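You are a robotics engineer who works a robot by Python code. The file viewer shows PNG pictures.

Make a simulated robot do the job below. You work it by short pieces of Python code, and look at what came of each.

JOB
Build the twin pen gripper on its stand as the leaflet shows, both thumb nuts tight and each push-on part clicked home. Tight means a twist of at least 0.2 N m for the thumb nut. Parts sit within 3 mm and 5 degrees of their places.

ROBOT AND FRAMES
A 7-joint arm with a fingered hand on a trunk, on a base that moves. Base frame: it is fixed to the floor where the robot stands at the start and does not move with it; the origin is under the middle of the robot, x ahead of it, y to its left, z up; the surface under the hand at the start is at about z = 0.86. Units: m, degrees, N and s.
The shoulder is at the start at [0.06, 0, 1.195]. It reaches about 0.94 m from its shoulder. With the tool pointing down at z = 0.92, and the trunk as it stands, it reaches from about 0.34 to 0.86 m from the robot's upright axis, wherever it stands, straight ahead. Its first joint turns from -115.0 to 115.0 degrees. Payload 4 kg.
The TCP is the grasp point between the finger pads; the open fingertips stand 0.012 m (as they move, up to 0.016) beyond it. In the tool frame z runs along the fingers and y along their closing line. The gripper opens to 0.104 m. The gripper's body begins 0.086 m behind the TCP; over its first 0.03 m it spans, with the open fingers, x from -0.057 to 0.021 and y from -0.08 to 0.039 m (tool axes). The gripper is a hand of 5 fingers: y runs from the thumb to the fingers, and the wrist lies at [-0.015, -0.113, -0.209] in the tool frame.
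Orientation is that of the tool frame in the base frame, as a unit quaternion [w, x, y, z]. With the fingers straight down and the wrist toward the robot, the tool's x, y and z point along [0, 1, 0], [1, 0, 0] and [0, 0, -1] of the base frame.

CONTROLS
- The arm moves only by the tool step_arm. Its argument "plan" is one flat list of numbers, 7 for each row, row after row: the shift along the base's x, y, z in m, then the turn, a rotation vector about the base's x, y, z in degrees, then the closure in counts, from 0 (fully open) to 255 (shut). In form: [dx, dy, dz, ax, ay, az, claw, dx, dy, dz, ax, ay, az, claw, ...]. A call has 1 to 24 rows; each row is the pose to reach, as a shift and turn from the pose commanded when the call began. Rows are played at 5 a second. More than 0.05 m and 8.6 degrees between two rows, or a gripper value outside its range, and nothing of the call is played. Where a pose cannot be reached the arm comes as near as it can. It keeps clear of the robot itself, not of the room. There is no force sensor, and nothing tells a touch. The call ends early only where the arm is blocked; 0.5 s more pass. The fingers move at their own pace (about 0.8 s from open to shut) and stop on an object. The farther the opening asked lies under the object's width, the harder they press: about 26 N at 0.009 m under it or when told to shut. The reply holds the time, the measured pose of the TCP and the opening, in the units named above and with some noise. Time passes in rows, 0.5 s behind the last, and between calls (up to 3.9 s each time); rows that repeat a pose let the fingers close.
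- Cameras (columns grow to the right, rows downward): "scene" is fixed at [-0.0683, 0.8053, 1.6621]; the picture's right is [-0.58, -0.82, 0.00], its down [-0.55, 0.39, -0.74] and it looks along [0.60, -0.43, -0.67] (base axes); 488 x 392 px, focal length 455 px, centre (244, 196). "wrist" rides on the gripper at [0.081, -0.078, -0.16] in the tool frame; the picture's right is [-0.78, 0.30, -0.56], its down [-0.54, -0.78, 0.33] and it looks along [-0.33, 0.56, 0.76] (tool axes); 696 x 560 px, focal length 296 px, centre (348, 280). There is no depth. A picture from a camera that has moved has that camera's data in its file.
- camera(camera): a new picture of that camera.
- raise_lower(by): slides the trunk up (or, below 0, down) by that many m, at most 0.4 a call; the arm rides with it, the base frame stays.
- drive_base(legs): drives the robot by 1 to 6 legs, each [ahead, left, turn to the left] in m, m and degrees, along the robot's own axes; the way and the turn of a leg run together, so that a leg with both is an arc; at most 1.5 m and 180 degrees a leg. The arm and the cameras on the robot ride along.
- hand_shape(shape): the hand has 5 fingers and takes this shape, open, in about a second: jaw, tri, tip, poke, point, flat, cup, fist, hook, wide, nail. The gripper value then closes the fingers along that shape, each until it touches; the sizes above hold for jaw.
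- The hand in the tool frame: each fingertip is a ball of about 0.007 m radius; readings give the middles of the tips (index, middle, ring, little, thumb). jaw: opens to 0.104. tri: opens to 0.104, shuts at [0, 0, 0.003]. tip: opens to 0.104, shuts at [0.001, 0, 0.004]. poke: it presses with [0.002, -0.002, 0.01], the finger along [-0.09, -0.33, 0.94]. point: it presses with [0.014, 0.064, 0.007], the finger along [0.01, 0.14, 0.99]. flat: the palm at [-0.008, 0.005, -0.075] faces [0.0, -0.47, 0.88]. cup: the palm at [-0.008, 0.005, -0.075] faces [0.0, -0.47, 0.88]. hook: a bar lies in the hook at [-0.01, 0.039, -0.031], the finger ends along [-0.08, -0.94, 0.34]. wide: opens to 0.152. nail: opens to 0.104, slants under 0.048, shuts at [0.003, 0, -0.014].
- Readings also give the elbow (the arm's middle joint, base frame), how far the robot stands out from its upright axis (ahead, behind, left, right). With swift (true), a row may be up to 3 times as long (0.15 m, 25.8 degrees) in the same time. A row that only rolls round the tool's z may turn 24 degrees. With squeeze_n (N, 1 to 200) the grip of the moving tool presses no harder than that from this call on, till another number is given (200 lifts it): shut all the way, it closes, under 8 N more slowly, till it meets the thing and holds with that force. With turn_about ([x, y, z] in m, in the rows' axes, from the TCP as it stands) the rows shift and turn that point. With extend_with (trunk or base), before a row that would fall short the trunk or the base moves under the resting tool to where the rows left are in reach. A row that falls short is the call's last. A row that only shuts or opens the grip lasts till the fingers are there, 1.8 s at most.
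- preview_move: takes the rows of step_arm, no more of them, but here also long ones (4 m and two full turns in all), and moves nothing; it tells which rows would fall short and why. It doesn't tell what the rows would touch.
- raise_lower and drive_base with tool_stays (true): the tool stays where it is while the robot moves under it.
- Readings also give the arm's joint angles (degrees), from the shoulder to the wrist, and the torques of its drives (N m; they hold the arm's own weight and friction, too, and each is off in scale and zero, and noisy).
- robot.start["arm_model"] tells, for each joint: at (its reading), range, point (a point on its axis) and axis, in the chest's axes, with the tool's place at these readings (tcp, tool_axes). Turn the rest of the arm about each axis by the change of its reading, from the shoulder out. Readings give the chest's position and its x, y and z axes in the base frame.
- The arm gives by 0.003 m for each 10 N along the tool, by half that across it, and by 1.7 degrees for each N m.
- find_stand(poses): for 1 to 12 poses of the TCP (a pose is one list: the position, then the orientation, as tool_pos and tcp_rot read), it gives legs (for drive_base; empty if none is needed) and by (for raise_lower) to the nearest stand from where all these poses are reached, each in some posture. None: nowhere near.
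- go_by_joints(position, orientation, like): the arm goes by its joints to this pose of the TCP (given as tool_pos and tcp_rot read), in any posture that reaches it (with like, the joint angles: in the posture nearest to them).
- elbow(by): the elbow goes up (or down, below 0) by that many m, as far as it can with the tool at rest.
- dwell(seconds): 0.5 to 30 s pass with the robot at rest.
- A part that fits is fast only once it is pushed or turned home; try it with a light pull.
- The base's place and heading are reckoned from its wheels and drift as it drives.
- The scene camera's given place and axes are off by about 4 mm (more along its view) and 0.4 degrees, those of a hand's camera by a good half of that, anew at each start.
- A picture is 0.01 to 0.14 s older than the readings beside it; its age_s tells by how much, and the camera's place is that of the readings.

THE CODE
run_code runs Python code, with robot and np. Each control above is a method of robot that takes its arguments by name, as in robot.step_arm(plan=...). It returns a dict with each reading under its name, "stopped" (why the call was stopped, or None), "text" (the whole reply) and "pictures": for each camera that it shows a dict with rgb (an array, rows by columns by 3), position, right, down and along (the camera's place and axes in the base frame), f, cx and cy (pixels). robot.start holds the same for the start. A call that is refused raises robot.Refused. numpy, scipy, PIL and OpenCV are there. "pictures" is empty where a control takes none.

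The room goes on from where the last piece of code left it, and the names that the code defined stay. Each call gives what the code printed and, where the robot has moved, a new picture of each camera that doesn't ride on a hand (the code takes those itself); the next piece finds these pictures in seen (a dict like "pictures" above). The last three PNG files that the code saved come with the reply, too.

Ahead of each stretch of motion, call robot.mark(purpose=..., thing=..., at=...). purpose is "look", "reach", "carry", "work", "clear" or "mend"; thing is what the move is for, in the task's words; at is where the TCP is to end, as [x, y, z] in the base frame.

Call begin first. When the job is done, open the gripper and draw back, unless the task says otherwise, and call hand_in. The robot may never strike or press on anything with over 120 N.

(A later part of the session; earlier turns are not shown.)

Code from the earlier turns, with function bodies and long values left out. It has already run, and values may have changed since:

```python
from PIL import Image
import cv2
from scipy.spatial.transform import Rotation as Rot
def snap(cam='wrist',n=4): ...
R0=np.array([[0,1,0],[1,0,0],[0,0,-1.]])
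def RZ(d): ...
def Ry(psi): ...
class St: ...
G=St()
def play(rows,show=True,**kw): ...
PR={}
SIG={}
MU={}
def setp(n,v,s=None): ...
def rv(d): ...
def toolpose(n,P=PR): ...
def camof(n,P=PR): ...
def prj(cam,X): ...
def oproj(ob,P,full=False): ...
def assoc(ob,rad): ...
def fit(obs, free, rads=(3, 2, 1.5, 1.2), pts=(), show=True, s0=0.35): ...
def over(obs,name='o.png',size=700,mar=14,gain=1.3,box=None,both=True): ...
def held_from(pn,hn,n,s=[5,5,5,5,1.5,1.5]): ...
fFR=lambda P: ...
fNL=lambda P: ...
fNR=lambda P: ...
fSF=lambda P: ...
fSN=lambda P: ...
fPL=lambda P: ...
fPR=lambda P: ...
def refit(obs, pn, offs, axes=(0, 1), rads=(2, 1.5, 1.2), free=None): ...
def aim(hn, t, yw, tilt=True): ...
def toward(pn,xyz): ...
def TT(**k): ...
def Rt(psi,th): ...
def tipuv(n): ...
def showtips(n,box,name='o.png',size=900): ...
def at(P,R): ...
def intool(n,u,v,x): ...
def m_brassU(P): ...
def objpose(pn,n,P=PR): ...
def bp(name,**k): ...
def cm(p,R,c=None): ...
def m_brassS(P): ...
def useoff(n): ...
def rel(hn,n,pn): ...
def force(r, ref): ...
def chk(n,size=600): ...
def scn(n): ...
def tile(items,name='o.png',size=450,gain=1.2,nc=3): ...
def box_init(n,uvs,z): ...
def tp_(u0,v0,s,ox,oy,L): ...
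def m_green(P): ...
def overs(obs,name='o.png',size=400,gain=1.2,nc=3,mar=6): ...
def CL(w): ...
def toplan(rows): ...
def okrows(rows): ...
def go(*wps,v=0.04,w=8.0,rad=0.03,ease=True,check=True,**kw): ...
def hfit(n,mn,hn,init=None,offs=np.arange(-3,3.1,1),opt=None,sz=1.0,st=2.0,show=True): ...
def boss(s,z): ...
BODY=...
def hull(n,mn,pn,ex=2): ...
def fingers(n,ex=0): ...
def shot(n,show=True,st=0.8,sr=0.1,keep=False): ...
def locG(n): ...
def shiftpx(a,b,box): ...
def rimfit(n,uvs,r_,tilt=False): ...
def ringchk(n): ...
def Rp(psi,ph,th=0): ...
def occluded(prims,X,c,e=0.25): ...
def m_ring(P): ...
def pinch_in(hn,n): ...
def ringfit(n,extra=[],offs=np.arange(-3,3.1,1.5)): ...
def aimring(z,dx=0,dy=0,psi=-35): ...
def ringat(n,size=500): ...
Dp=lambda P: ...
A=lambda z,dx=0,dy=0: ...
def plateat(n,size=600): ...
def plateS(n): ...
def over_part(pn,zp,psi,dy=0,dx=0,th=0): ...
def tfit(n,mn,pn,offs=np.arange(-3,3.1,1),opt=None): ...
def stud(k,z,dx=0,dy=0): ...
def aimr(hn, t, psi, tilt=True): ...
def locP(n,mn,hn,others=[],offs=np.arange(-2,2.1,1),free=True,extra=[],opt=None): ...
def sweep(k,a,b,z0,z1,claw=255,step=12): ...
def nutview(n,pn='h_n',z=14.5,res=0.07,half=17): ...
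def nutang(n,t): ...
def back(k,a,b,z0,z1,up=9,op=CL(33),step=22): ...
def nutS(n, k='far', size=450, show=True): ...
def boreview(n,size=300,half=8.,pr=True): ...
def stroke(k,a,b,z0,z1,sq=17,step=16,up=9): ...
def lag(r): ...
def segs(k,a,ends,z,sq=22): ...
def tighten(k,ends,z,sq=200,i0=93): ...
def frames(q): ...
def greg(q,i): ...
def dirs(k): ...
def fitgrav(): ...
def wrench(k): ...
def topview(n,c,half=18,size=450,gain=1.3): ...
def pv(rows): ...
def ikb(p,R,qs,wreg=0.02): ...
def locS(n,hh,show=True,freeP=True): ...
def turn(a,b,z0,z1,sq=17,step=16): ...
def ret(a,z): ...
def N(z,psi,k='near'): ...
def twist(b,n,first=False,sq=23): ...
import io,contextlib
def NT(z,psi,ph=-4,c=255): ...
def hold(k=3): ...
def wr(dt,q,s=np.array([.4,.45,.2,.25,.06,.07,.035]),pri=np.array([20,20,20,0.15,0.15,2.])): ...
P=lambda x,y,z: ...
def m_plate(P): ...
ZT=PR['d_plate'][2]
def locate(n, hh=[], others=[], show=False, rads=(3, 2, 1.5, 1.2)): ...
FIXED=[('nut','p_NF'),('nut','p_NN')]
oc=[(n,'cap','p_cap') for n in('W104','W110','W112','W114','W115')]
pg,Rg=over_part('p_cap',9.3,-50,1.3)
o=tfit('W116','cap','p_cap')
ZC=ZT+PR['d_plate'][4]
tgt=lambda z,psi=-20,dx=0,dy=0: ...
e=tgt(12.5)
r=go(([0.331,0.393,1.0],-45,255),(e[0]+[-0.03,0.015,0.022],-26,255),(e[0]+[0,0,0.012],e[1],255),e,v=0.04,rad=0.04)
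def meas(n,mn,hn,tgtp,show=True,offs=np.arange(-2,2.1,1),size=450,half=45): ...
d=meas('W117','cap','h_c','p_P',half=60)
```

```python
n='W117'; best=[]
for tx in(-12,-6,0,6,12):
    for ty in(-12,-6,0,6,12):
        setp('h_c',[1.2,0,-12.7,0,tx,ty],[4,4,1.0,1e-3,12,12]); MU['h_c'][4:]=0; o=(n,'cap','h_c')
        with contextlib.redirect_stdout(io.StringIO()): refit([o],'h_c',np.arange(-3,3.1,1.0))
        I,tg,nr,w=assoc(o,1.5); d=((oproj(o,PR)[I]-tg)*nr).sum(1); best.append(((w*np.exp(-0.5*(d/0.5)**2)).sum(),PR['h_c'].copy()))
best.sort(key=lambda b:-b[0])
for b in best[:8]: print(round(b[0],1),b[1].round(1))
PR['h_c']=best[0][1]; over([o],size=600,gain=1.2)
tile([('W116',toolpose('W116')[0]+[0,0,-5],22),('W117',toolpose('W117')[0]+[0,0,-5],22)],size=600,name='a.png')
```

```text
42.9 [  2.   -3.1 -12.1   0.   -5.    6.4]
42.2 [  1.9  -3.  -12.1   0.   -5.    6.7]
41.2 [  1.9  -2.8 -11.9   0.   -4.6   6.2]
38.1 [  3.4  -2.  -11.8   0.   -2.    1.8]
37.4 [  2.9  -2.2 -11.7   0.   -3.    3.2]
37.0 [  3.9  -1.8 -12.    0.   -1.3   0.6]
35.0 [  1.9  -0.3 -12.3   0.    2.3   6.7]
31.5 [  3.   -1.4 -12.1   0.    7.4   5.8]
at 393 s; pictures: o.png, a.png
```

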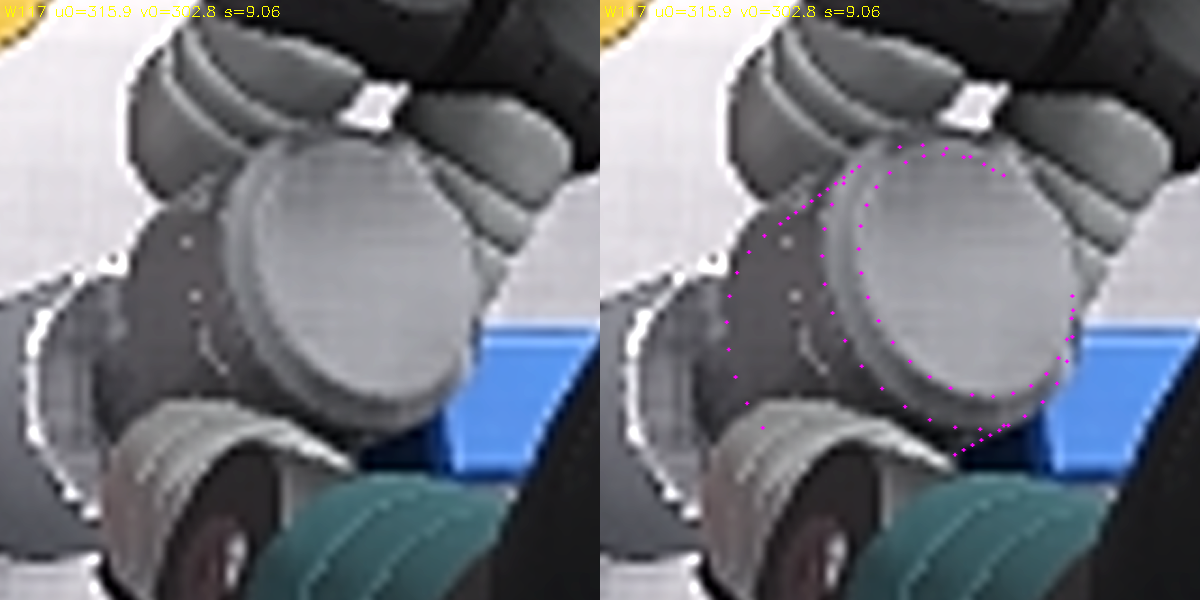

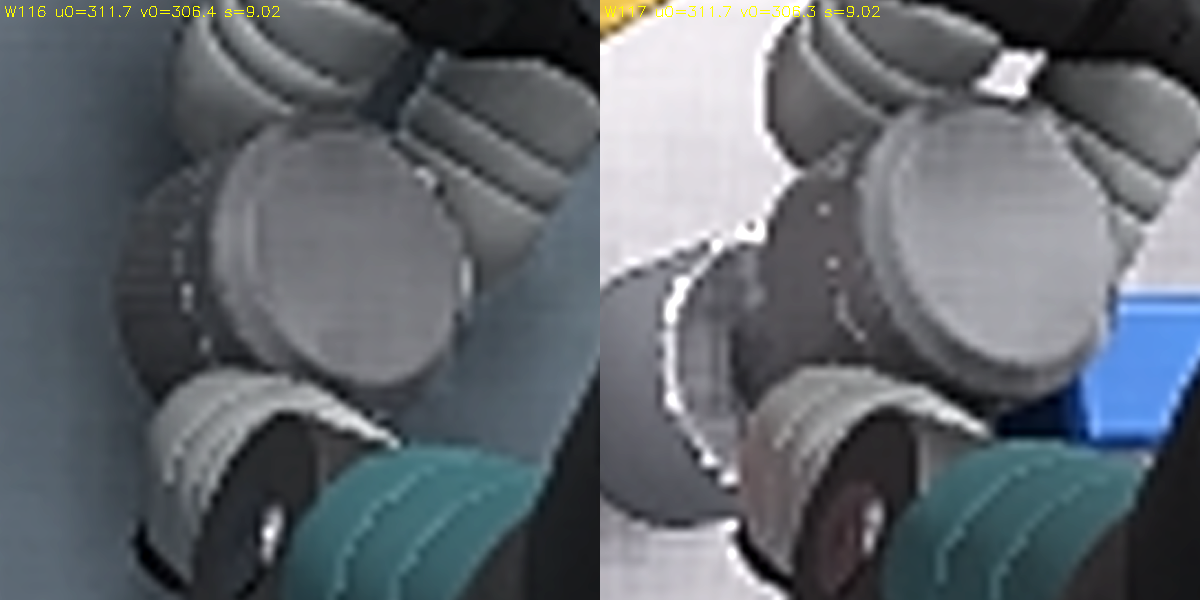

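```python
def thumbmask(n,ex=0):
    p=G.pics[n];t,R=toolpose(n);cam=camof(n);F=np.array(p['r']['fingertips'])*1000;m=np.zeros(p['rgb'].shape[:2],np.uint8)
    def cap(a,b,r0,r1):
        for s in np.linspace(0,1,14):
            X=t+R@(np.array(a)+(np.array(b)-a)*s);u=prj(cam,X);d=(X-cam[0])@cam[1][:,2]
            cv2.circle(m,(int(u[0]),int(u[1])),int((r0+(r1-r0)*s+ex)*cam[2]/d),1,-1)
    y=F[4][1]; ip=[0.5,y*0.68-14,-18]; mc=[0,y*0.25-29,-47]
    cap(F[4],ip,7.5,9.5);cap(ip,mc,9.5,10.5);cap(mc,[0,-36,-72],12,17); cv2.fillPoly(m,[BODY],1); p['mask']=m>0
def score(o,s=0.5):
    I,tg,nr,w=assoc(o,1.5); d=((oproj(o,PR)[I]-tg)*nr).sum(1); return (w*np.exp(-0.5*(d/s)**2)).sum()
def tiltfit(n,mn,hn,v0,tl=(-16,-8,0,8,16),piv=9,sz=3,syaw=1e-3,show=6,opt=None):
    best=[];o=(n,mn,hn,opt or {})
    for tx in tl:
        for ty in tl:
            R=rv([tx,ty,0]); c=np.array(v0[:3])+[0,0,piv]-R@[0,0,piv]
            setp(hn,[*c,v0[3],tx,ty],[5,5,sz,syaw,15,15]); MU[hn][4:]=0; MU[hn][2]=v0[2]
            with contextlib.redirect_stdout(io.StringIO()): refit([o],hn,np.arange(-3,3.1,1.0),rads=(2,1.5,1.2,1))
            best.append((score(o),PR[hn].copy()))
    best.sort(key=lambda b:-b[0])
    for b in best[:show]: print(round(b[0],1),b[1].round(1))
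    PR[hn]=best[0][1]; return o
thumbmask('W117'); o=tiltfit('W117','cap','h_c',[1.2,0,-12.7,0]); fit([o],['h_c'],rads=(1.2,1)); over([o],size=600,gain=1.2)
```

```text
54.3 [ 1.9 -0.  -7.6  0.  -3.4  0.6]
53.6 [ 2.1 -0.  -7.8  0.  -3.   0.1]
53.1 [ 0.7 -1.  -7.5  0.  -6.6  3.9]
52.8 [ 0.8 -1.  -7.6  0.  -6.6  3.8]
52.3 [ 1.8 -2.3 -9.1  0.  -7.8  3.1]
50.7 [ 1.5 -2.3 -8.7  0.  -8.8  3.9]
h_c [ 1.82  0.13 -7.45  0.   -3.09  0.36] +- [0.8  0.61 1.12 0.   0.89 1.2 ]
[('W117', 'cap', 82, 0.32)]
at 393 s; pictures: o.png
```

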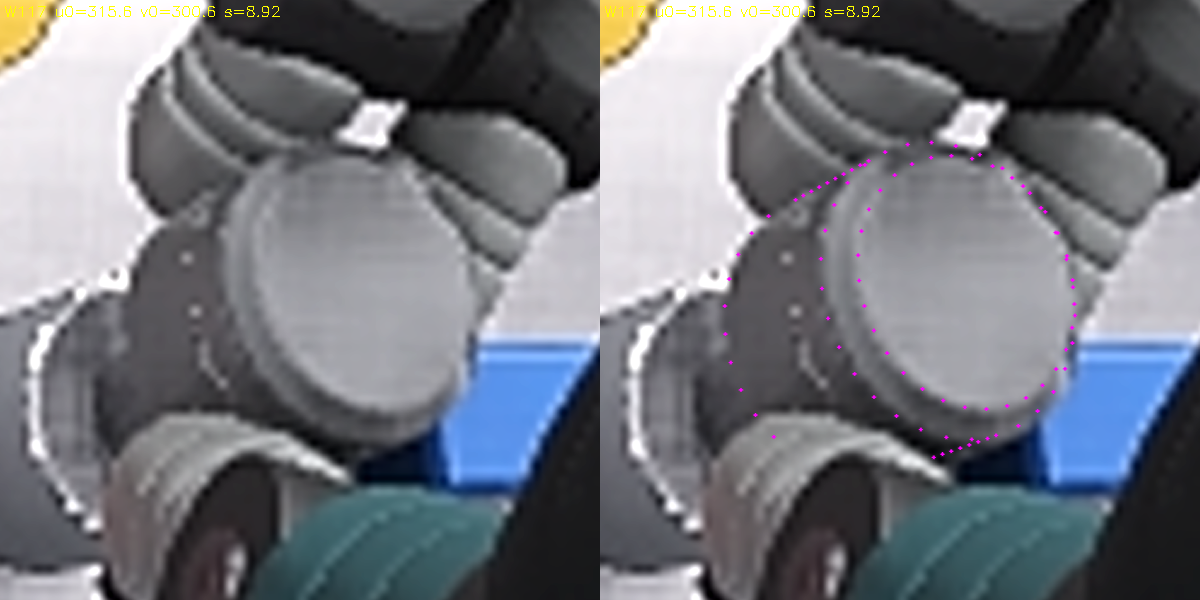

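```python
G.pics['SW117']=snap('scene',24)
tile([('SW117',P(0,0,ZC+15),30),('W117',P(0,0,ZC+15),30)],size=700,name='a.png',gain=1.1)
```

```text
at 393 s; pictures: a.png
```

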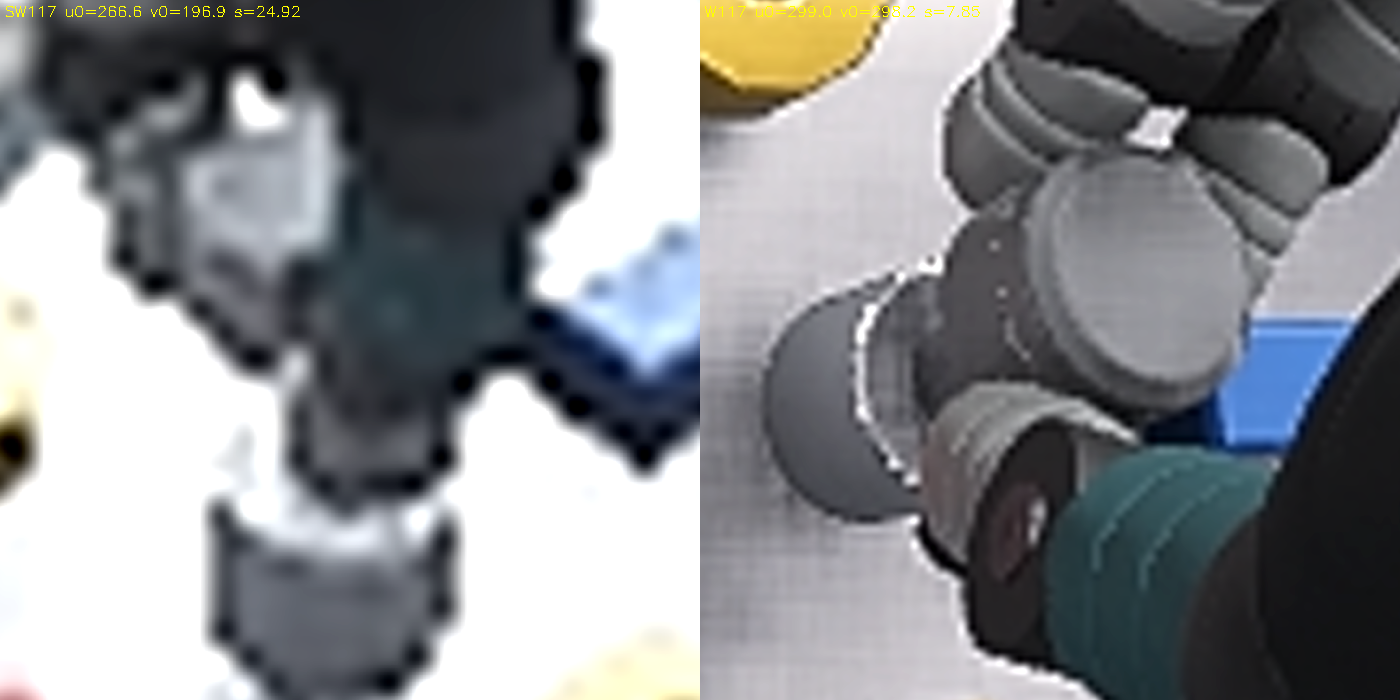

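```python
def toworld(hn,n,pn):
    t,R=objpose(hn,n); yw=np.degrees(np.arctan2(R[1,0],R[0,0])); tl=np.degrees(Rot.from_matrix(R@RZ(-yw)).as_rotvec()); setp(pn,[*t,yw,tl[0],tl[1]],[5,5,5,5,5,5])
T_=[]
for v in([1.8,0.1,-7.5,0,-3.1,0.4],[2.0,-3.1,-12.1,0,-5,6.4]):
    PR['h_c']=np.array(v,float); toworld('h_c','W117','p_t')
    over([('SW117','cap','p_t'),('SW117','plate','p_P')],size=600,box=(*prj(camof('SW117'),P(0,0,ZC+15)),16),gain=1.0,both=False); T_.append(np.array(Image.open('o.png')))
Image.fromarray(np.hstack(T_)).save('o.png')
```

```text
at 393 s; pictures: o.png
```

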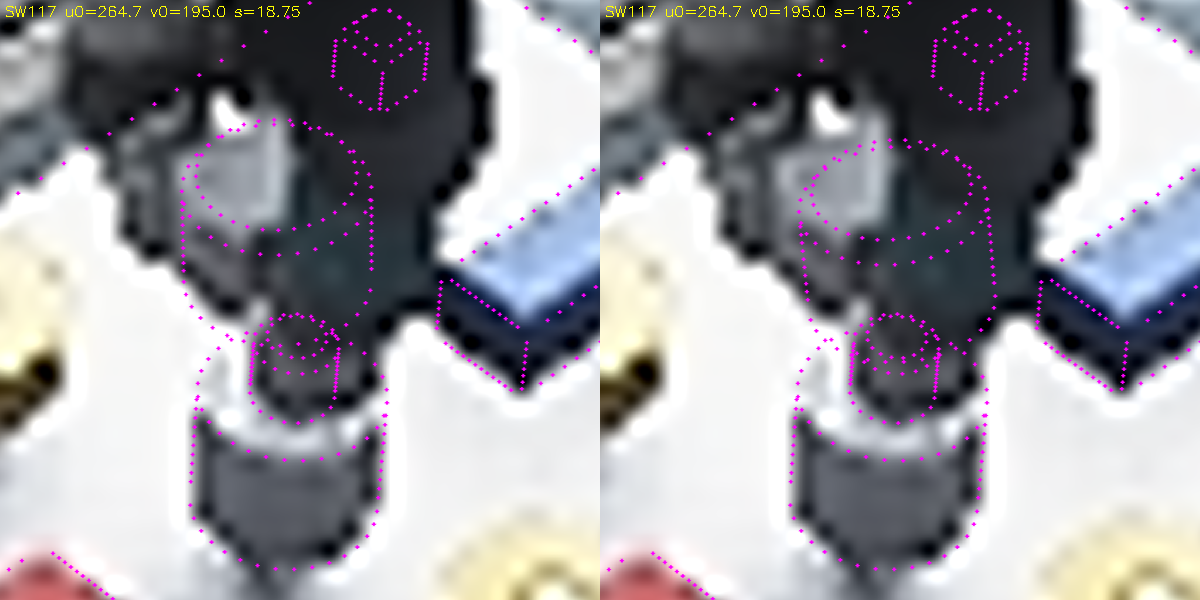

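```python
T_=[]
for z in(-7,-5.5,-4):
    setp('h_c',[1.8-0.48*(z+7.5),0.1+0.53*(z+7.5),z,0,-2,0],[4,4,0.02,1e-3,6,6]); o=('W117','cap','h_c')
    fit([o],['h_c'],rads=(1.5,1.2,1)); print('score',score(o))
    toworld('h_c','W117','p_t')
    over([('SW117','cap','p_t')],size=450,box=(*prj(camof('SW117'),P(0,0,ZC+22)),11),gain=1.2,both=False); a=np.array(Image.open('o.png'))
    over([o],size=450,gain=1.2,both=False,mar=5); T_.append(np.vstack([a,np.array(Image.open('o.png'))]))
Image.fromarray(np.hstack(T_)).save('o.png')
```

```text
h_c [ 1.54  0.33 -7.    0.   -3.19  0.52] +- [0.31 0.22 0.02 0.   0.89 1.06]
[('W117', 'cap', 81, 0.33)]
score 54.57805401130954
h_c [ 0.43  0.96 -5.5   0.   -3.73  1.68] +- [0.31 0.22 0.02 0.   0.89 1.06]
[('W117', 'cap', 85, 0.38)]
score 54.36201544158428
h_c [-0.65  1.7  -4.    0.   -3.82  2.77] +- [0.31 0.22 0.02 0.   0.88 1.06]
[('W117', 'cap', 82, 0.3)]
score 54.82804351957489
at 393 s; pictures: o.png
```

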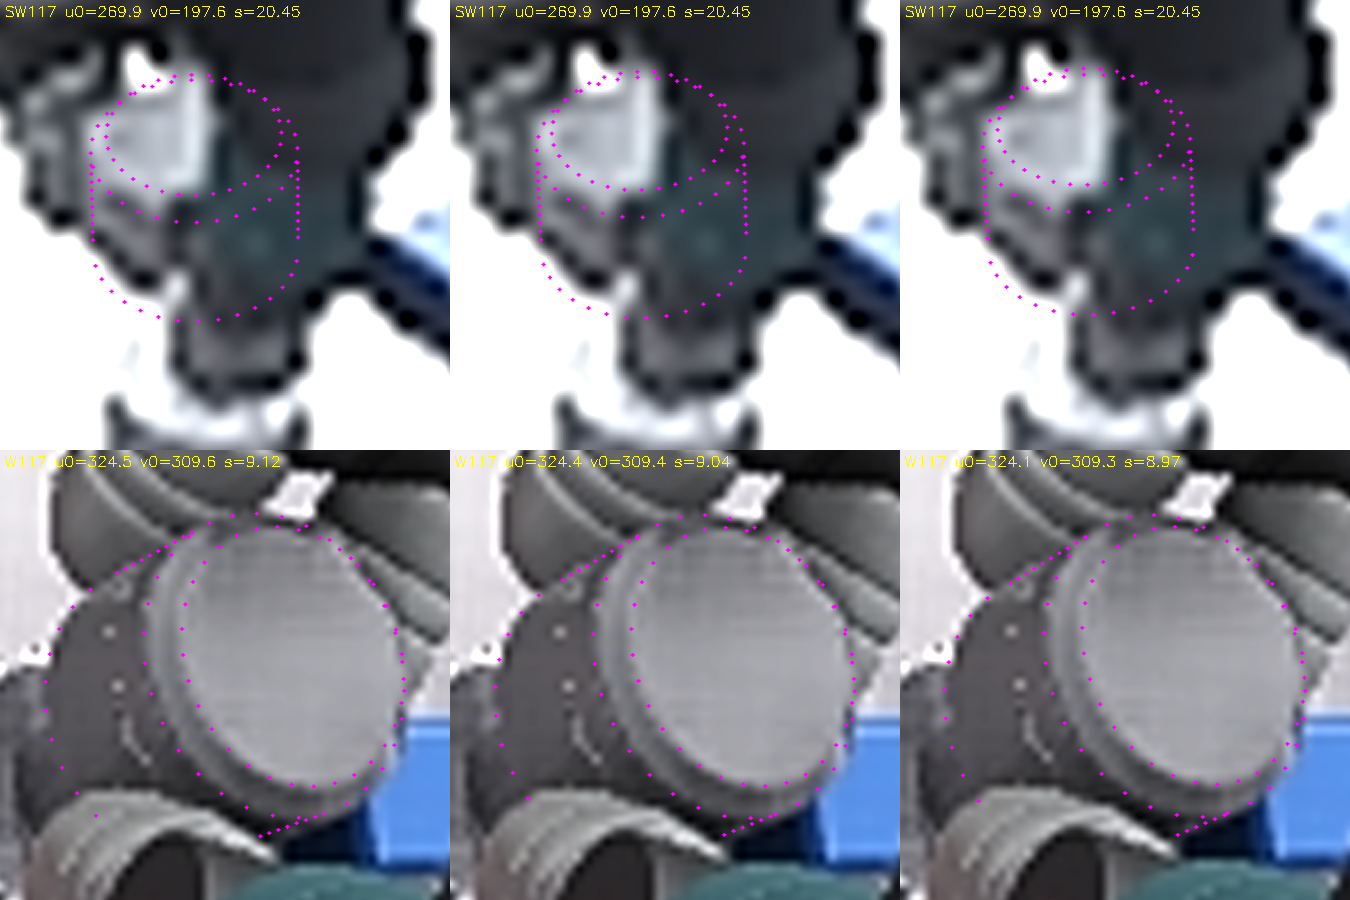

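```python
thumbmask('W116'); setp('h_t',[1.16,1.08,-12.76,0,0,0],[4,4,0.02,1e-3,6,6]); o=('W116','cap','h_t'); fit([o],['h_t'],rads=(1.5,1.2,1))
def toolcrop(n,size=600,half=17,c=[0,0,0],gain=1.2):
    t,R=toolpose(n); tile([(n,t+R@np.array(c,float),half)],size=size,name='t.png',gain=gain); return np.array(Image.open('t.png'))
print([ (e['r']['time_s'],e['r']['fingertips'][0],e['r']['fingertips'][1],e['r']['fingertips'][4]) for e in G.log[-2:]])
over([o],size=500,gain=1.5)
```

```text
h_t [  0.8    0.98 -12.76   0.    -0.74   1.17] +- [0.3  0.29 0.02 0.   1.09 1.07]
[('W116', 'cap', 73, 0.21)]
[(390.3, [0.0084, 0.0131, 0.0039], [-0.0091, 0.0124, 0.0022], [-0.0001, -0.0148, 0.0024]), (392.5, [0.009, 0.0117, 0.0041], [-0.0095, 0.0111, 0.0026], [-0.0001, -0.0148, 0.0024])]
at 393 s; pictures: o.png
```

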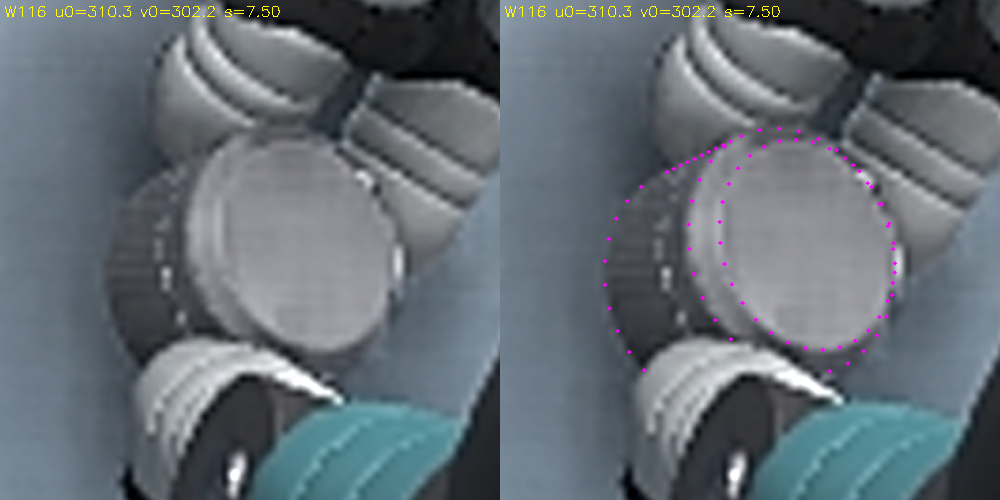

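```python
setp('h_c',[0.6,0.9,-5.7,0,-3,0.8],[1,1,0.5,1e-3,1.5,1.5])
r=play([tgt(14),tgt(11)]); print(r['fingertips'])
def meas(n,mn,hn,tgtp,show=True,offs=np.arange(-1,1.1,0.5),size=450,half=45,tm=True,opt=None):
    shot(n,keep=True,show=False)
    if tm: thumbmask(n)
    MU[hn]=PR[hn].copy(); o=(n,mn,hn,opt or {})
    refit([o],hn,offs); fingers(n); ob=locate(n,hull(n,mn,hn,4)); useoff(n)
    d=rel(hn,n,tgtp); w=wrench(-1)[0]; print('F',w[:3].round(1))
    if tm: thumbmask(n)
    if show: over([o]+ob,size=size,box=(*prj(camof(n),objpose(hn,n)[0]+[0,0,5]),half),gain=1.1)
    return d
d=meas('W118','cap','h_c','p_P',half=42,size=600); print(d-[0,0,ZC])
```

```text
t 393.6 cmd [0.4487 0.3306 0.9899] yaw -19.8 err mm [ 2.1 -0.3 -1.3] rot [-0.29  0.33 -0.41] w 0.015 stop None
[[0.0082, 0.0121, 0.0039], [-0.009, 0.0118, 0.003], [-0.0249, -0.0035, -0.0646], [-0.0364, -0.0058, -0.0712], [-0.0001, -0.0148, 0.0024]]
h_c [ 0.3   0.51 -5.59  0.   -2.24  1.17] +- [0.33 0.3  0.43 0.   0.76 0.79]
[('W118', 'cap', 84, 0.34)]
off [ 1.3   0.61 -0.69] [-0.1   0.56 -0.38]
in p_P [-1.46 -0.64 36.17] yaw -27.4 tilt [ 0.9 -0.2]
F [-0.8 -0.8 -0.6]
[-1.4562 -0.6446 11.6967]
at 394 s; pictures: scene, o.png
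```

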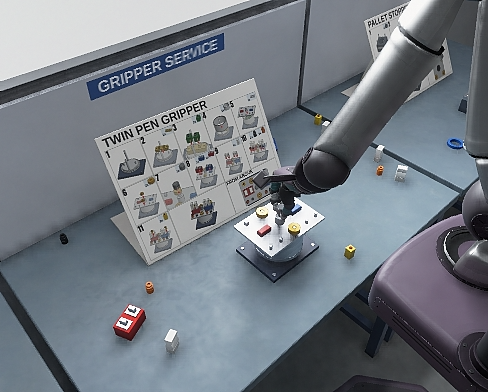

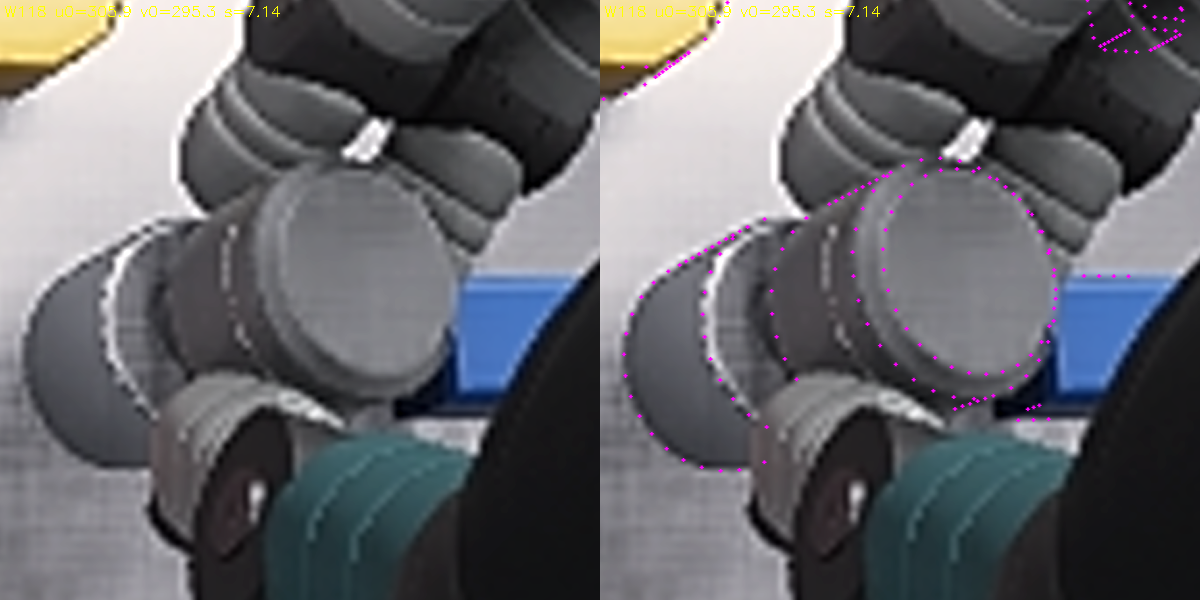

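```python
robot.mark(purpose='work',thing='grey cap',at=[float(v) for v in tgt(0)[0]])
r=play([tgt(11),tgt(10),tgt(8),tgt(6)]); print(r['fingertips'])
SIG['h_c'][:]=[1,1,1.0,1e-3,2,2]
d=meas('W119','cap','h_c','p_P',half=42,size=600); print(d-[0,0,ZC])
```

```text
t 395.1 cmd [0.4501 0.3315 0.9842] yaw -19.7 err mm [ 0.  -0.8  2.3] rot [ 0.11  0.27 -0.01] w 0.0144 stop None
[[0.0082, 0.0121, 0.0039], [-0.009, 0.0118, 0.003], [-0.0249, -0.0035, -0.0646], [-0.0364, -0.0058, -0.0712], [-0.0001, -0.0148, 0.0024]]
h_c [-0.13  0.43 -5.27  0.   -2.58  0.63] +- [0.45 0.42 0.63 0.   0.9  0.92]
[('W119', 'cap', 83, 0.28)]
off [0.75 0.38 0.84] [ 0.08  0.4  -0.08]
in p_P [-0.99 -0.04 32.31] yaw -27.0 tilt [-0.4 -0.5]
F [-1.4 -0.6 -2.1]
[-0.9913 -0.0361  7.8304]
at 395 s; pictures: scene, o.png
```

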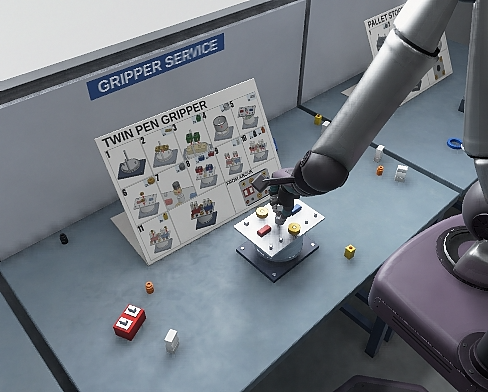

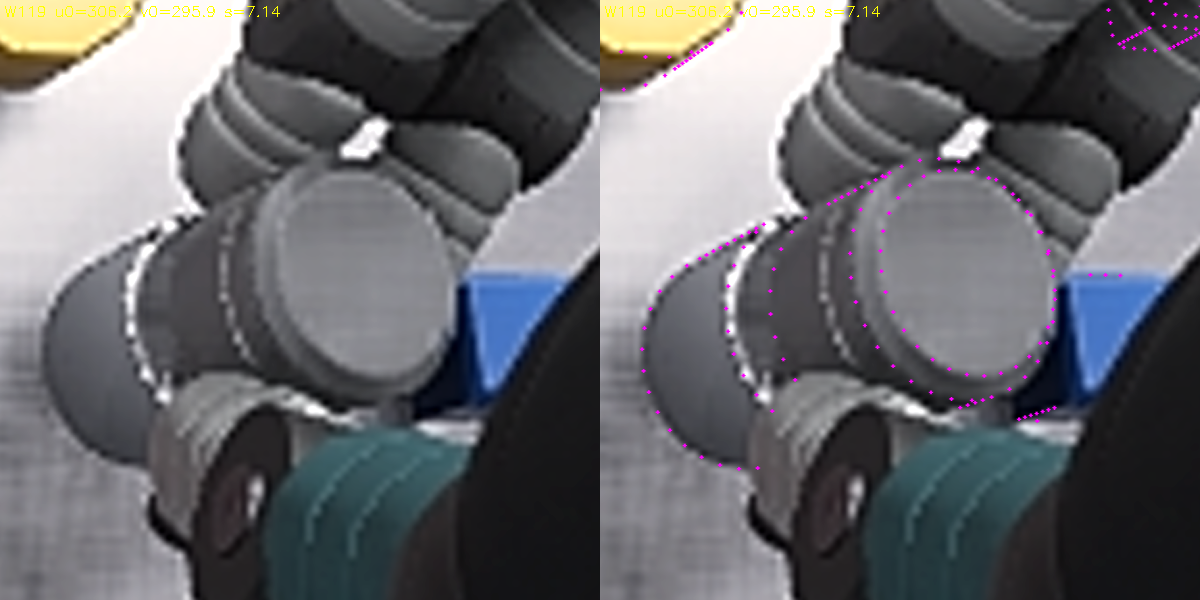

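```python
PR['h_c'][:3]=[0.2,0.5,-5.5]; G.off[2]=0.0003
r=play([tgt(5.5),tgt(4),tgt(2.5)],squeeze_n=17); print(r['fingertips'])
d=meas('W120','cap','h_c','p_P',half=42,size=600); print(d-[0,0,ZC])
```

```text
t 397.2 cmd [0.4508 0.3317 0.9797] yaw -19.9 err mm [-1.1 -1.5  0.9] rot [-0.09  0.36 -0.29] w 0.0069 stop None
[[0.0102, 0.009, 0.0037], [-0.0098, 0.0051, 0.0021], [-0.0249, -0.0035, -0.0646], [-0.0364, -0.0058, -0.0712], [0.0024, -0.0102, 0.0023]]
h_c [ 1.64  0.93 -4.53  0.   -2.59  0.2 ] +- [0.49 0.44 0.7  0.   1.07 1.21]
[('W120', 'cap', 57, 0.4)]
off [-0.52 -0.43  1.63] [ 0.11  0.45 -0.13]
in p_P [ 0.07 -0.95 29.31] yaw -27.3 tilt [-0.2 -0.3]
F [ 2.5  1.2 -8.3]
[ 0.0716 -0.9545  4.8306]
at 397 s; pictures: scene, o.png
```

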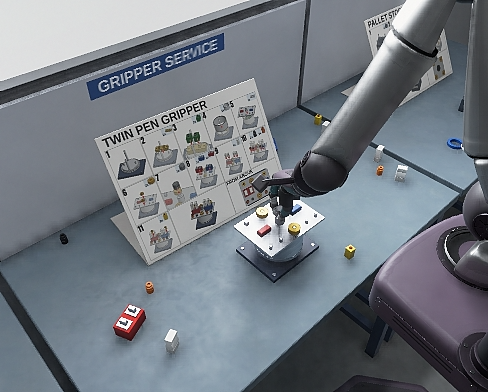

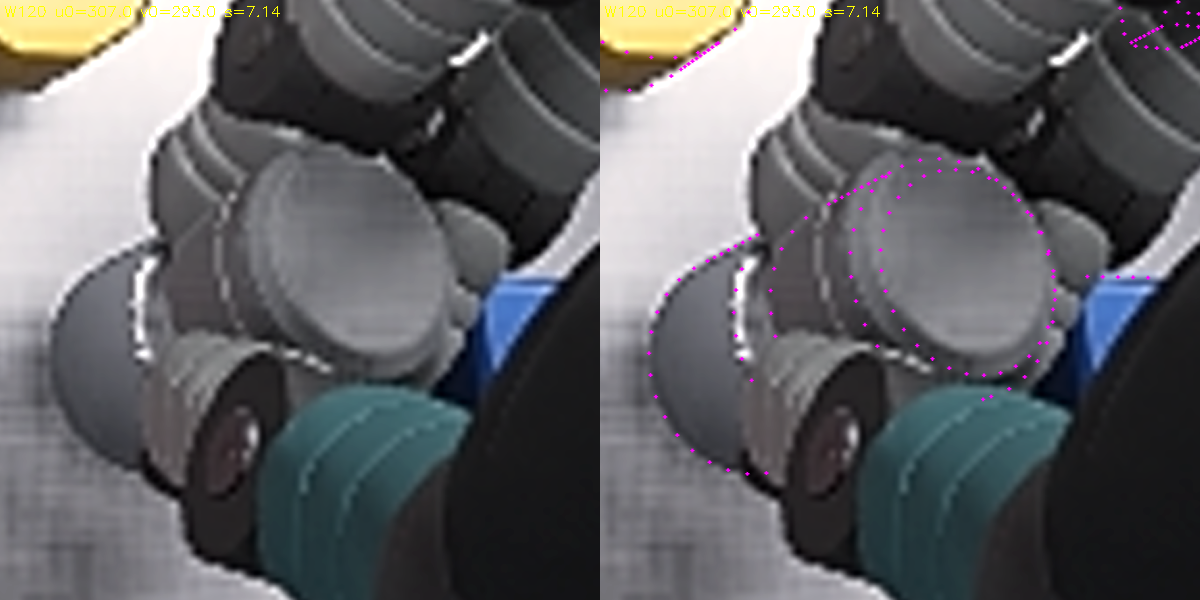

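```python
G.pics['SW120']=snap('scene',24)
thumbmask('W120')
for z in(-6,-3,0,3):
    best=[]
    for tx in(-10,0,10):
        for ty in(-10,0,10):
            R=rv([tx,ty,0]); top=np.array([2.0-0.48*(z+4.5),1.9+0.53*(z+4.5),z+16.5]); c=top-R@[0,0,16.5]
            setp('h_t',[c[0],c[1],z,0,tx,ty],[5,5,0.02,1e-3,15,15]); MU['h_t'][4:]=0; o=('W120','cap','h_t')
            with contextlib.redirect_stdout(io.StringIO()): refit([o],'h_t',np.arange(-2,2.1,1.0),rads=(2,1.5,1.2,1))
            best.append((score(o),PR['h_t'].copy()))
    best.sort(key=lambda b:-b[0]); print(z,[(round(b[0],1),b[1].round(1)) for b in best[:2]])
tile([('SW117',P(0,0,ZC+15),30),('SW120',P(0,0,ZC+15),30)],size=600,name='a.png',gain=1.1)
Image.fromarray(np.hstack([toolcrop(n,700,20,gain=1.4) for n in('W119','W120')])).save('b.png')
```

```text
-6 [(np.float64(50.1), array([ 3.2,  0.7, -6. ,  0. , -4.8,  2.5])), (np.float64(49.9), array([ 3.2,  0.7, -6. ,  0. , -4.8,  2.3]))]
-3 [(np.float64(51.4), array([ 1.3,  2.2, -3. ,  0. , -5.2,  3.6])), (np.float64(51.4), array([ 1.3,  2.1, -3. ,  0. , -5.3,  3.6]))]
0 [(np.float64(46.0), array([  0.6,   2.8,  -0. ,   0. , -11.8,  -3.6])), (np.float64(46.0), array([-0.8,  3.5, -0. ,  0. , -6.4,  5.4]))]
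3 [(np.float64(43.5), array([ -1.8,   4.5,   3. ,   0. , -13.3,  -0.4])), (np.float64(42.8), array([ -1.8,   4.5,   3. ,   0. , -13.2,  -0.5]))]
at 397 s; pictures: a.png, t.png, b.png
```

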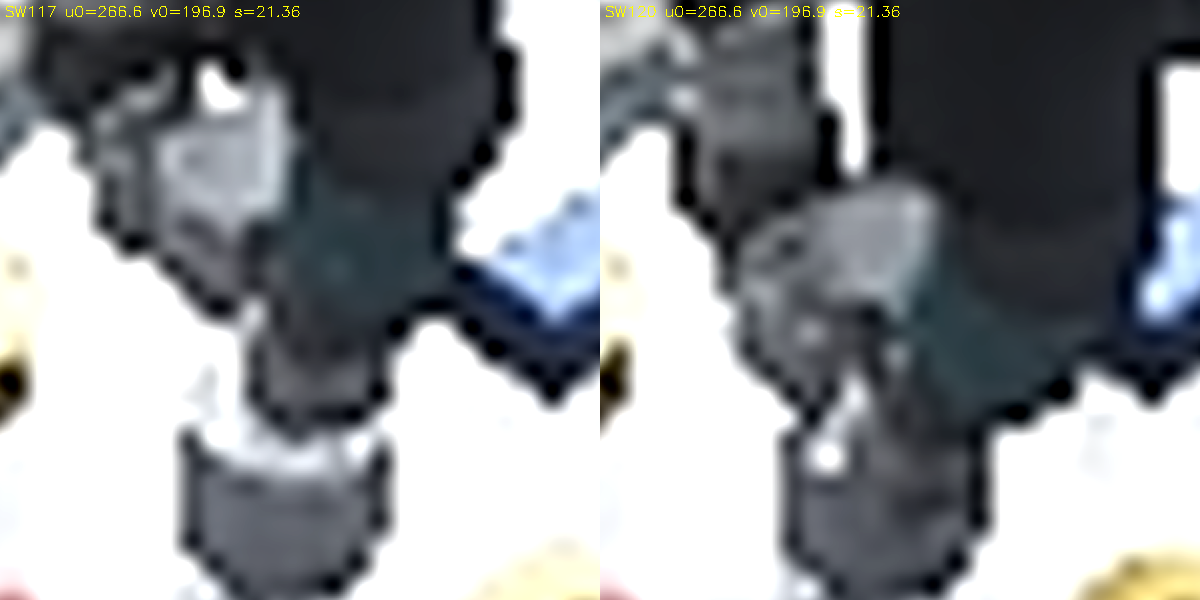

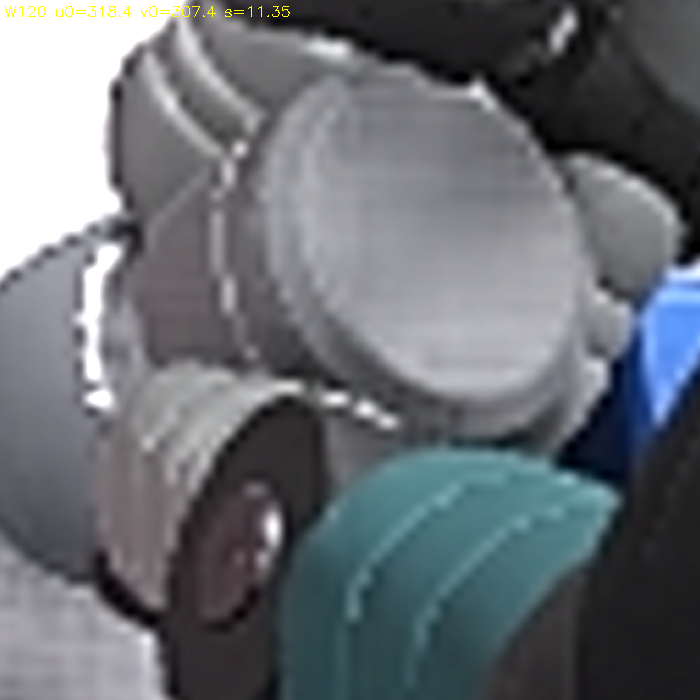

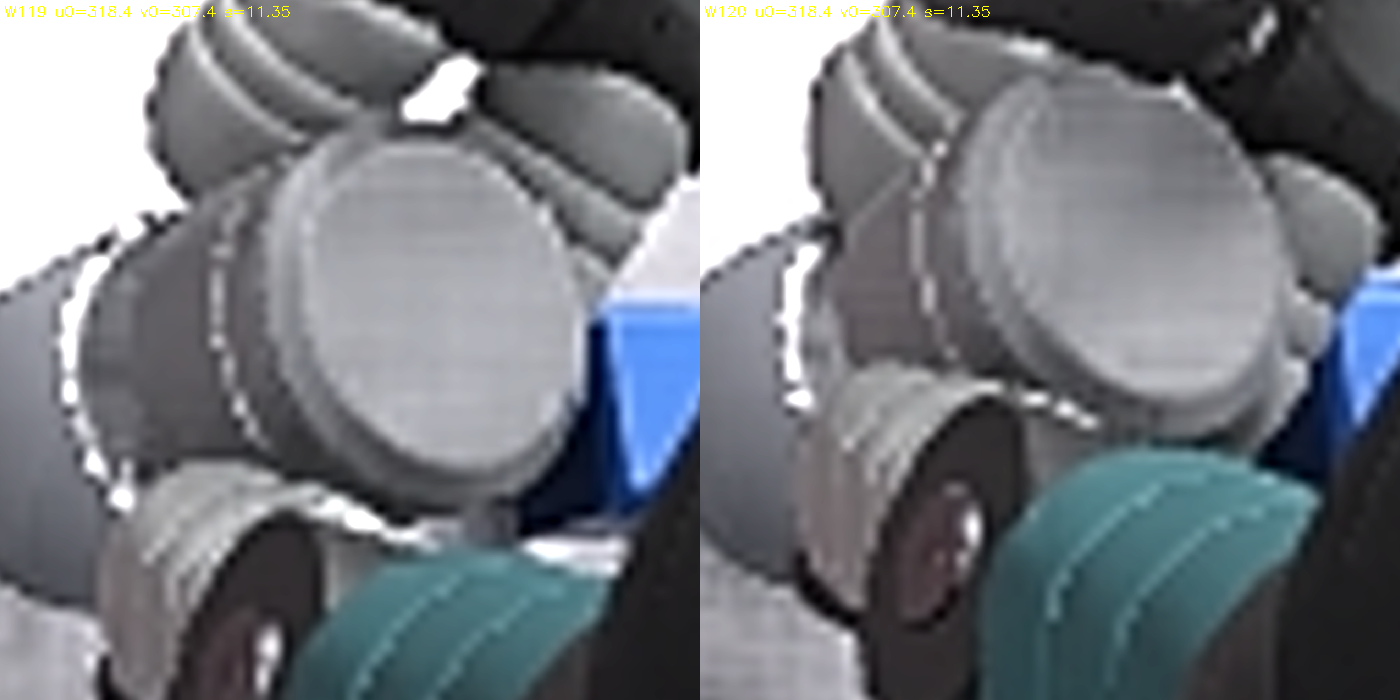

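```python
robot.mark(purpose='mend',thing='grey cap',at=[float(v) for v in G.p+[0,0,0.03]])
p0=G.p.copy()
r=play([(p0,G.R,CL(w)) for w in(6,11,17,24,31)]); print(r['fingertips'],wrench(-1)[0].round(1))
shot('W121',keep=True); Image.fromarray(toolcrop('W121',700,24,gain=1.3)).save('b.png')
```

```text
t 399.9 cmd [0.4508 0.3317 0.9797] yaw -19.9 err mm [ 0.2 -1.7  0.1] rot [ 0.    0.43 -0.29] w 0.0295 stop None
[[0.0095, 0.0218, 0.0051], [-0.0092, 0.0231, 0.004], [-0.0254, -0.0061, -0.0547], [-0.0352, -0.0076, -0.0625], [0.0001, -0.0226, 0.003]] [-2.2 -0.5  1.9  0.   0.   0. ]
W121 tcp [450.41 331.34 980.11] off [-0.35 -0.31  0.46] [ 0.11  0.54 -0.16]
at 400 s; pictures: scene, t.png, b.png
```

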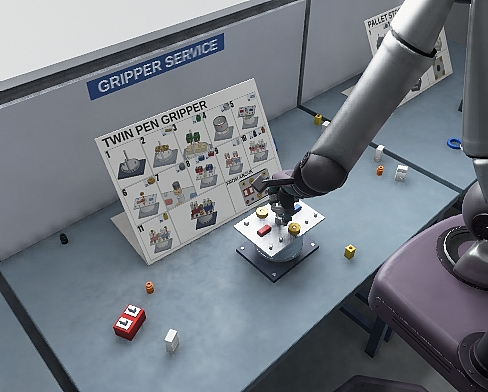

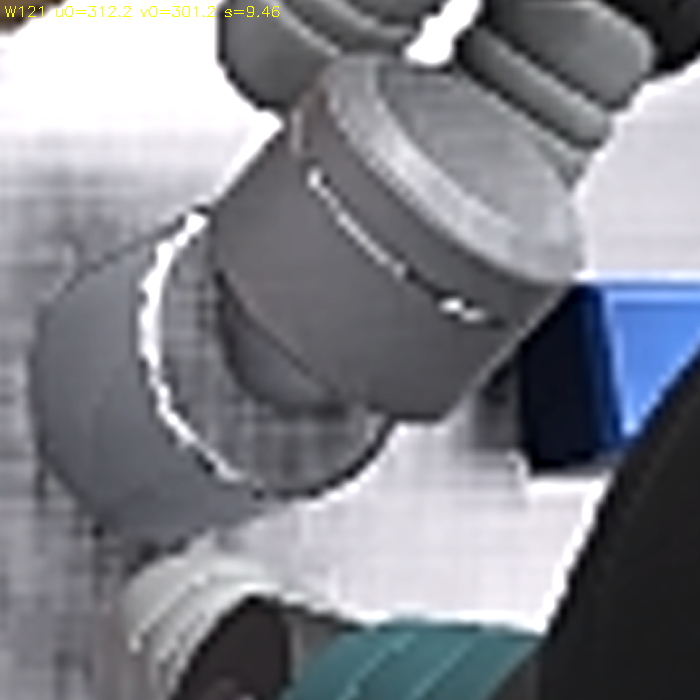

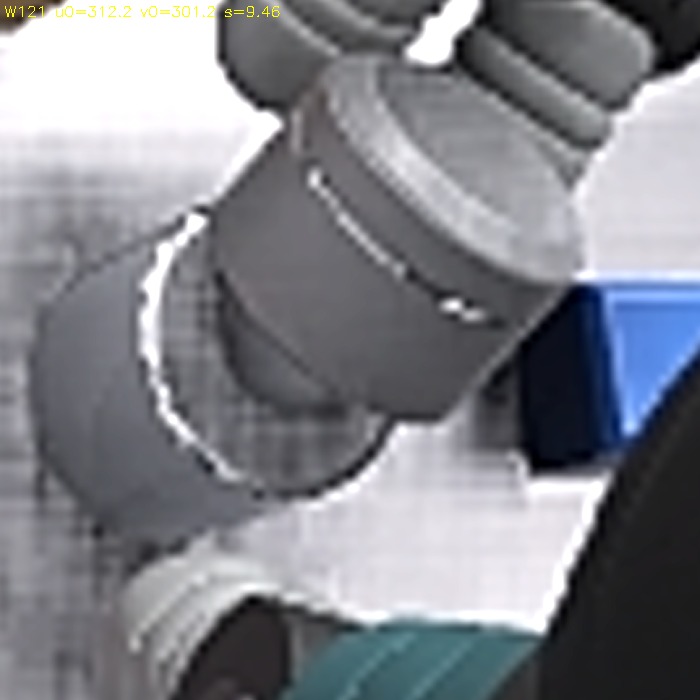

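```python
n='W121'; G.pics['SW121']=snap('scene',24); fingers(n); locate(n,[[(330,300),(378,300),(378,350),(330,350)]],show=True); thumbmask(n)
for z in(-5,-2,1):
    best=[]
    for tx in(-10,0,10):
        for ty in(20,30,40):
            R=rv([tx,ty,0]); c=np.array([2.5-0.48*(z+2),1.0+0.53*(z+2),z])
            setp('h_t',[*c,0,tx,ty],[5,5,0.02,1e-3,15,15]); o=(n,'cap','h_t')
            with contextlib.redirect_stdout(io.StringIO()): refit([o],'h_t',np.arange(-5,5.1,1.0),rads=(2,1.5,1.2,1))
            best.append((score(o),PR['h_t'].copy()))
    best.sort(key=lambda b:-b[0]); print(z,[(round(b[0],1),b[1].round(1)) for b in best[:2]])
    if z==-2: keep=best[0][1]
PR['h_t']=keep; rel('h_t',n,'p_P'); print(ZC); toworld('h_t',n,'p_t')
t,R=toolpose(n); A=R@R0.T; print('peg top in hand',A.T@(P(0,0,ZC+9.1)-t))
over([o,(n,'plate','p_P')],size=600,box=(*prj(camof(n),P(0,0,ZC+10)),35),gain=1.3,both=False); a=np.array(Image.open('o.png'))
over([('SW121','cap','p_t')],size=600,box=(*prj(camof('SW121'),P(0,0,ZC+10)),14),gain=1.1,both=False); Image.fromarray(np.hstack([a,np.array(Image.open('o.png'))])).save('o.png')
```

```text
e_W121 [-0.4  -0.   -0.63 -0.01  0.02  0.05] +- [0.05 0.05 0.13 0.08 0.08 0.04]
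[('W121', 'plate', 451, 0.23), ('W121', 'nut', 85, 0.24), ('W121', 'nut', 57, 0.59)]
-5 [(np.float64(55.0), array([ 4.9, -1.6, -5. ,  0. , -3.8, 35.7])), (np.float64(52.8), array([ 4.7,  0.3, -5. ,  0. , -0. , 36. ]))]
-2 [(np.float64(52.8), array([ 3.4,  1.3, -2. ,  0. , -2. , 34.9])), (np.float64(52.1), array([ 3.9,  1.3, -2. ,  0. , -2.1, 32.8]))]
1 [(np.float64(57.7), array([ 1.4,  2.8,  1. ,  0. , -2.3, 35.5])), (np.float64(56.7), array([ 1.4,  2.6,  1. ,  0. , -7.9, 25.1]))]
in p_P [ 1.52 -1.34 30.06] yaw -26.3 tilt [15.9 30.5]
24.478048808844513
peg top in hand [1.4504 1.9801 1.5062]
at 400 s; pictures: o.png
```

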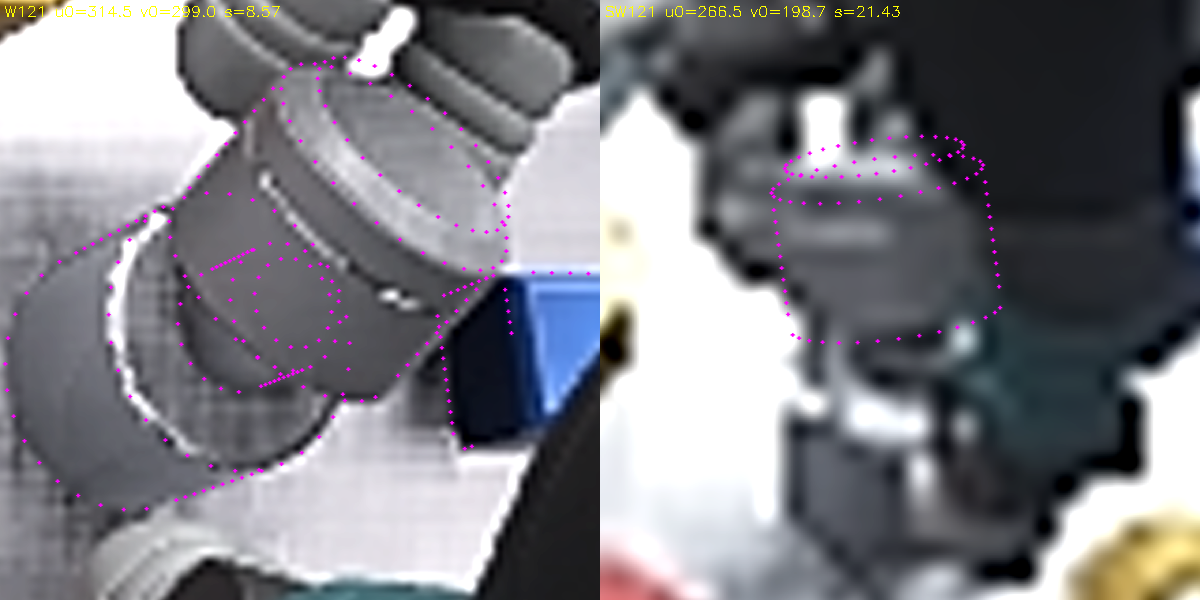

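```python
useoff('W121'); G.offR=np.eye(3)
def cage(zb,w,psi=-20,dy=1.2):   # ball centres zb over the post's top
    R=Ry(psi); return cm(at(P(0,0,ZC+zb)/1000-RZ(psi)@[dy/1000,0,0],R),R,CL(w))
print(G.p,cage(4.1,30)[0])
robot.mark(purpose='mend',thing='grey cap',at=[float(v) for v in cage(16,21)[0]])
r=play([cage(5,28),cage(7,24.5),cage(9.5,21),cage(12,21),cage(14.5,21)],squeeze_n=6); print(r['fingertips'],wrench(-1)[0].round(1))
shot('W122',keep=True); Image.fromarray(toolcrop('W122',700,24,gain=1.3)).save('b.png')
```

```text
off [-0.75 -0.31 -0.17] [ 0.1   0.56 -0.1 ]
[0.4508 0.3317 0.9797] [0.4516 0.3334 0.9798]
t 401.4 cmd [0.4516 0.3334 0.9902] yaw -20.0 err mm [-0.3 -1.2 -0.6] rot [-0.36  0.31 -0.2 ] w 0.0199 stop None
[[0.0091, 0.0161, 0.0035], [-0.009, 0.0158, 0.004], [-0.0255, -0.0063, -0.0617], [-0.0358, -0.0074, -0.0679], [0.0009, -0.0145, 0.0023]] [-1.1 -0.1  1.4 -0.   0.1 -0. ]
W122 tcp [451.56 332.23 989.78] off [-0.08 -1.14 -0.38] [-0.22  0.53 -0.09]
at 401 s; pictures: scene, t.png, b.png
```

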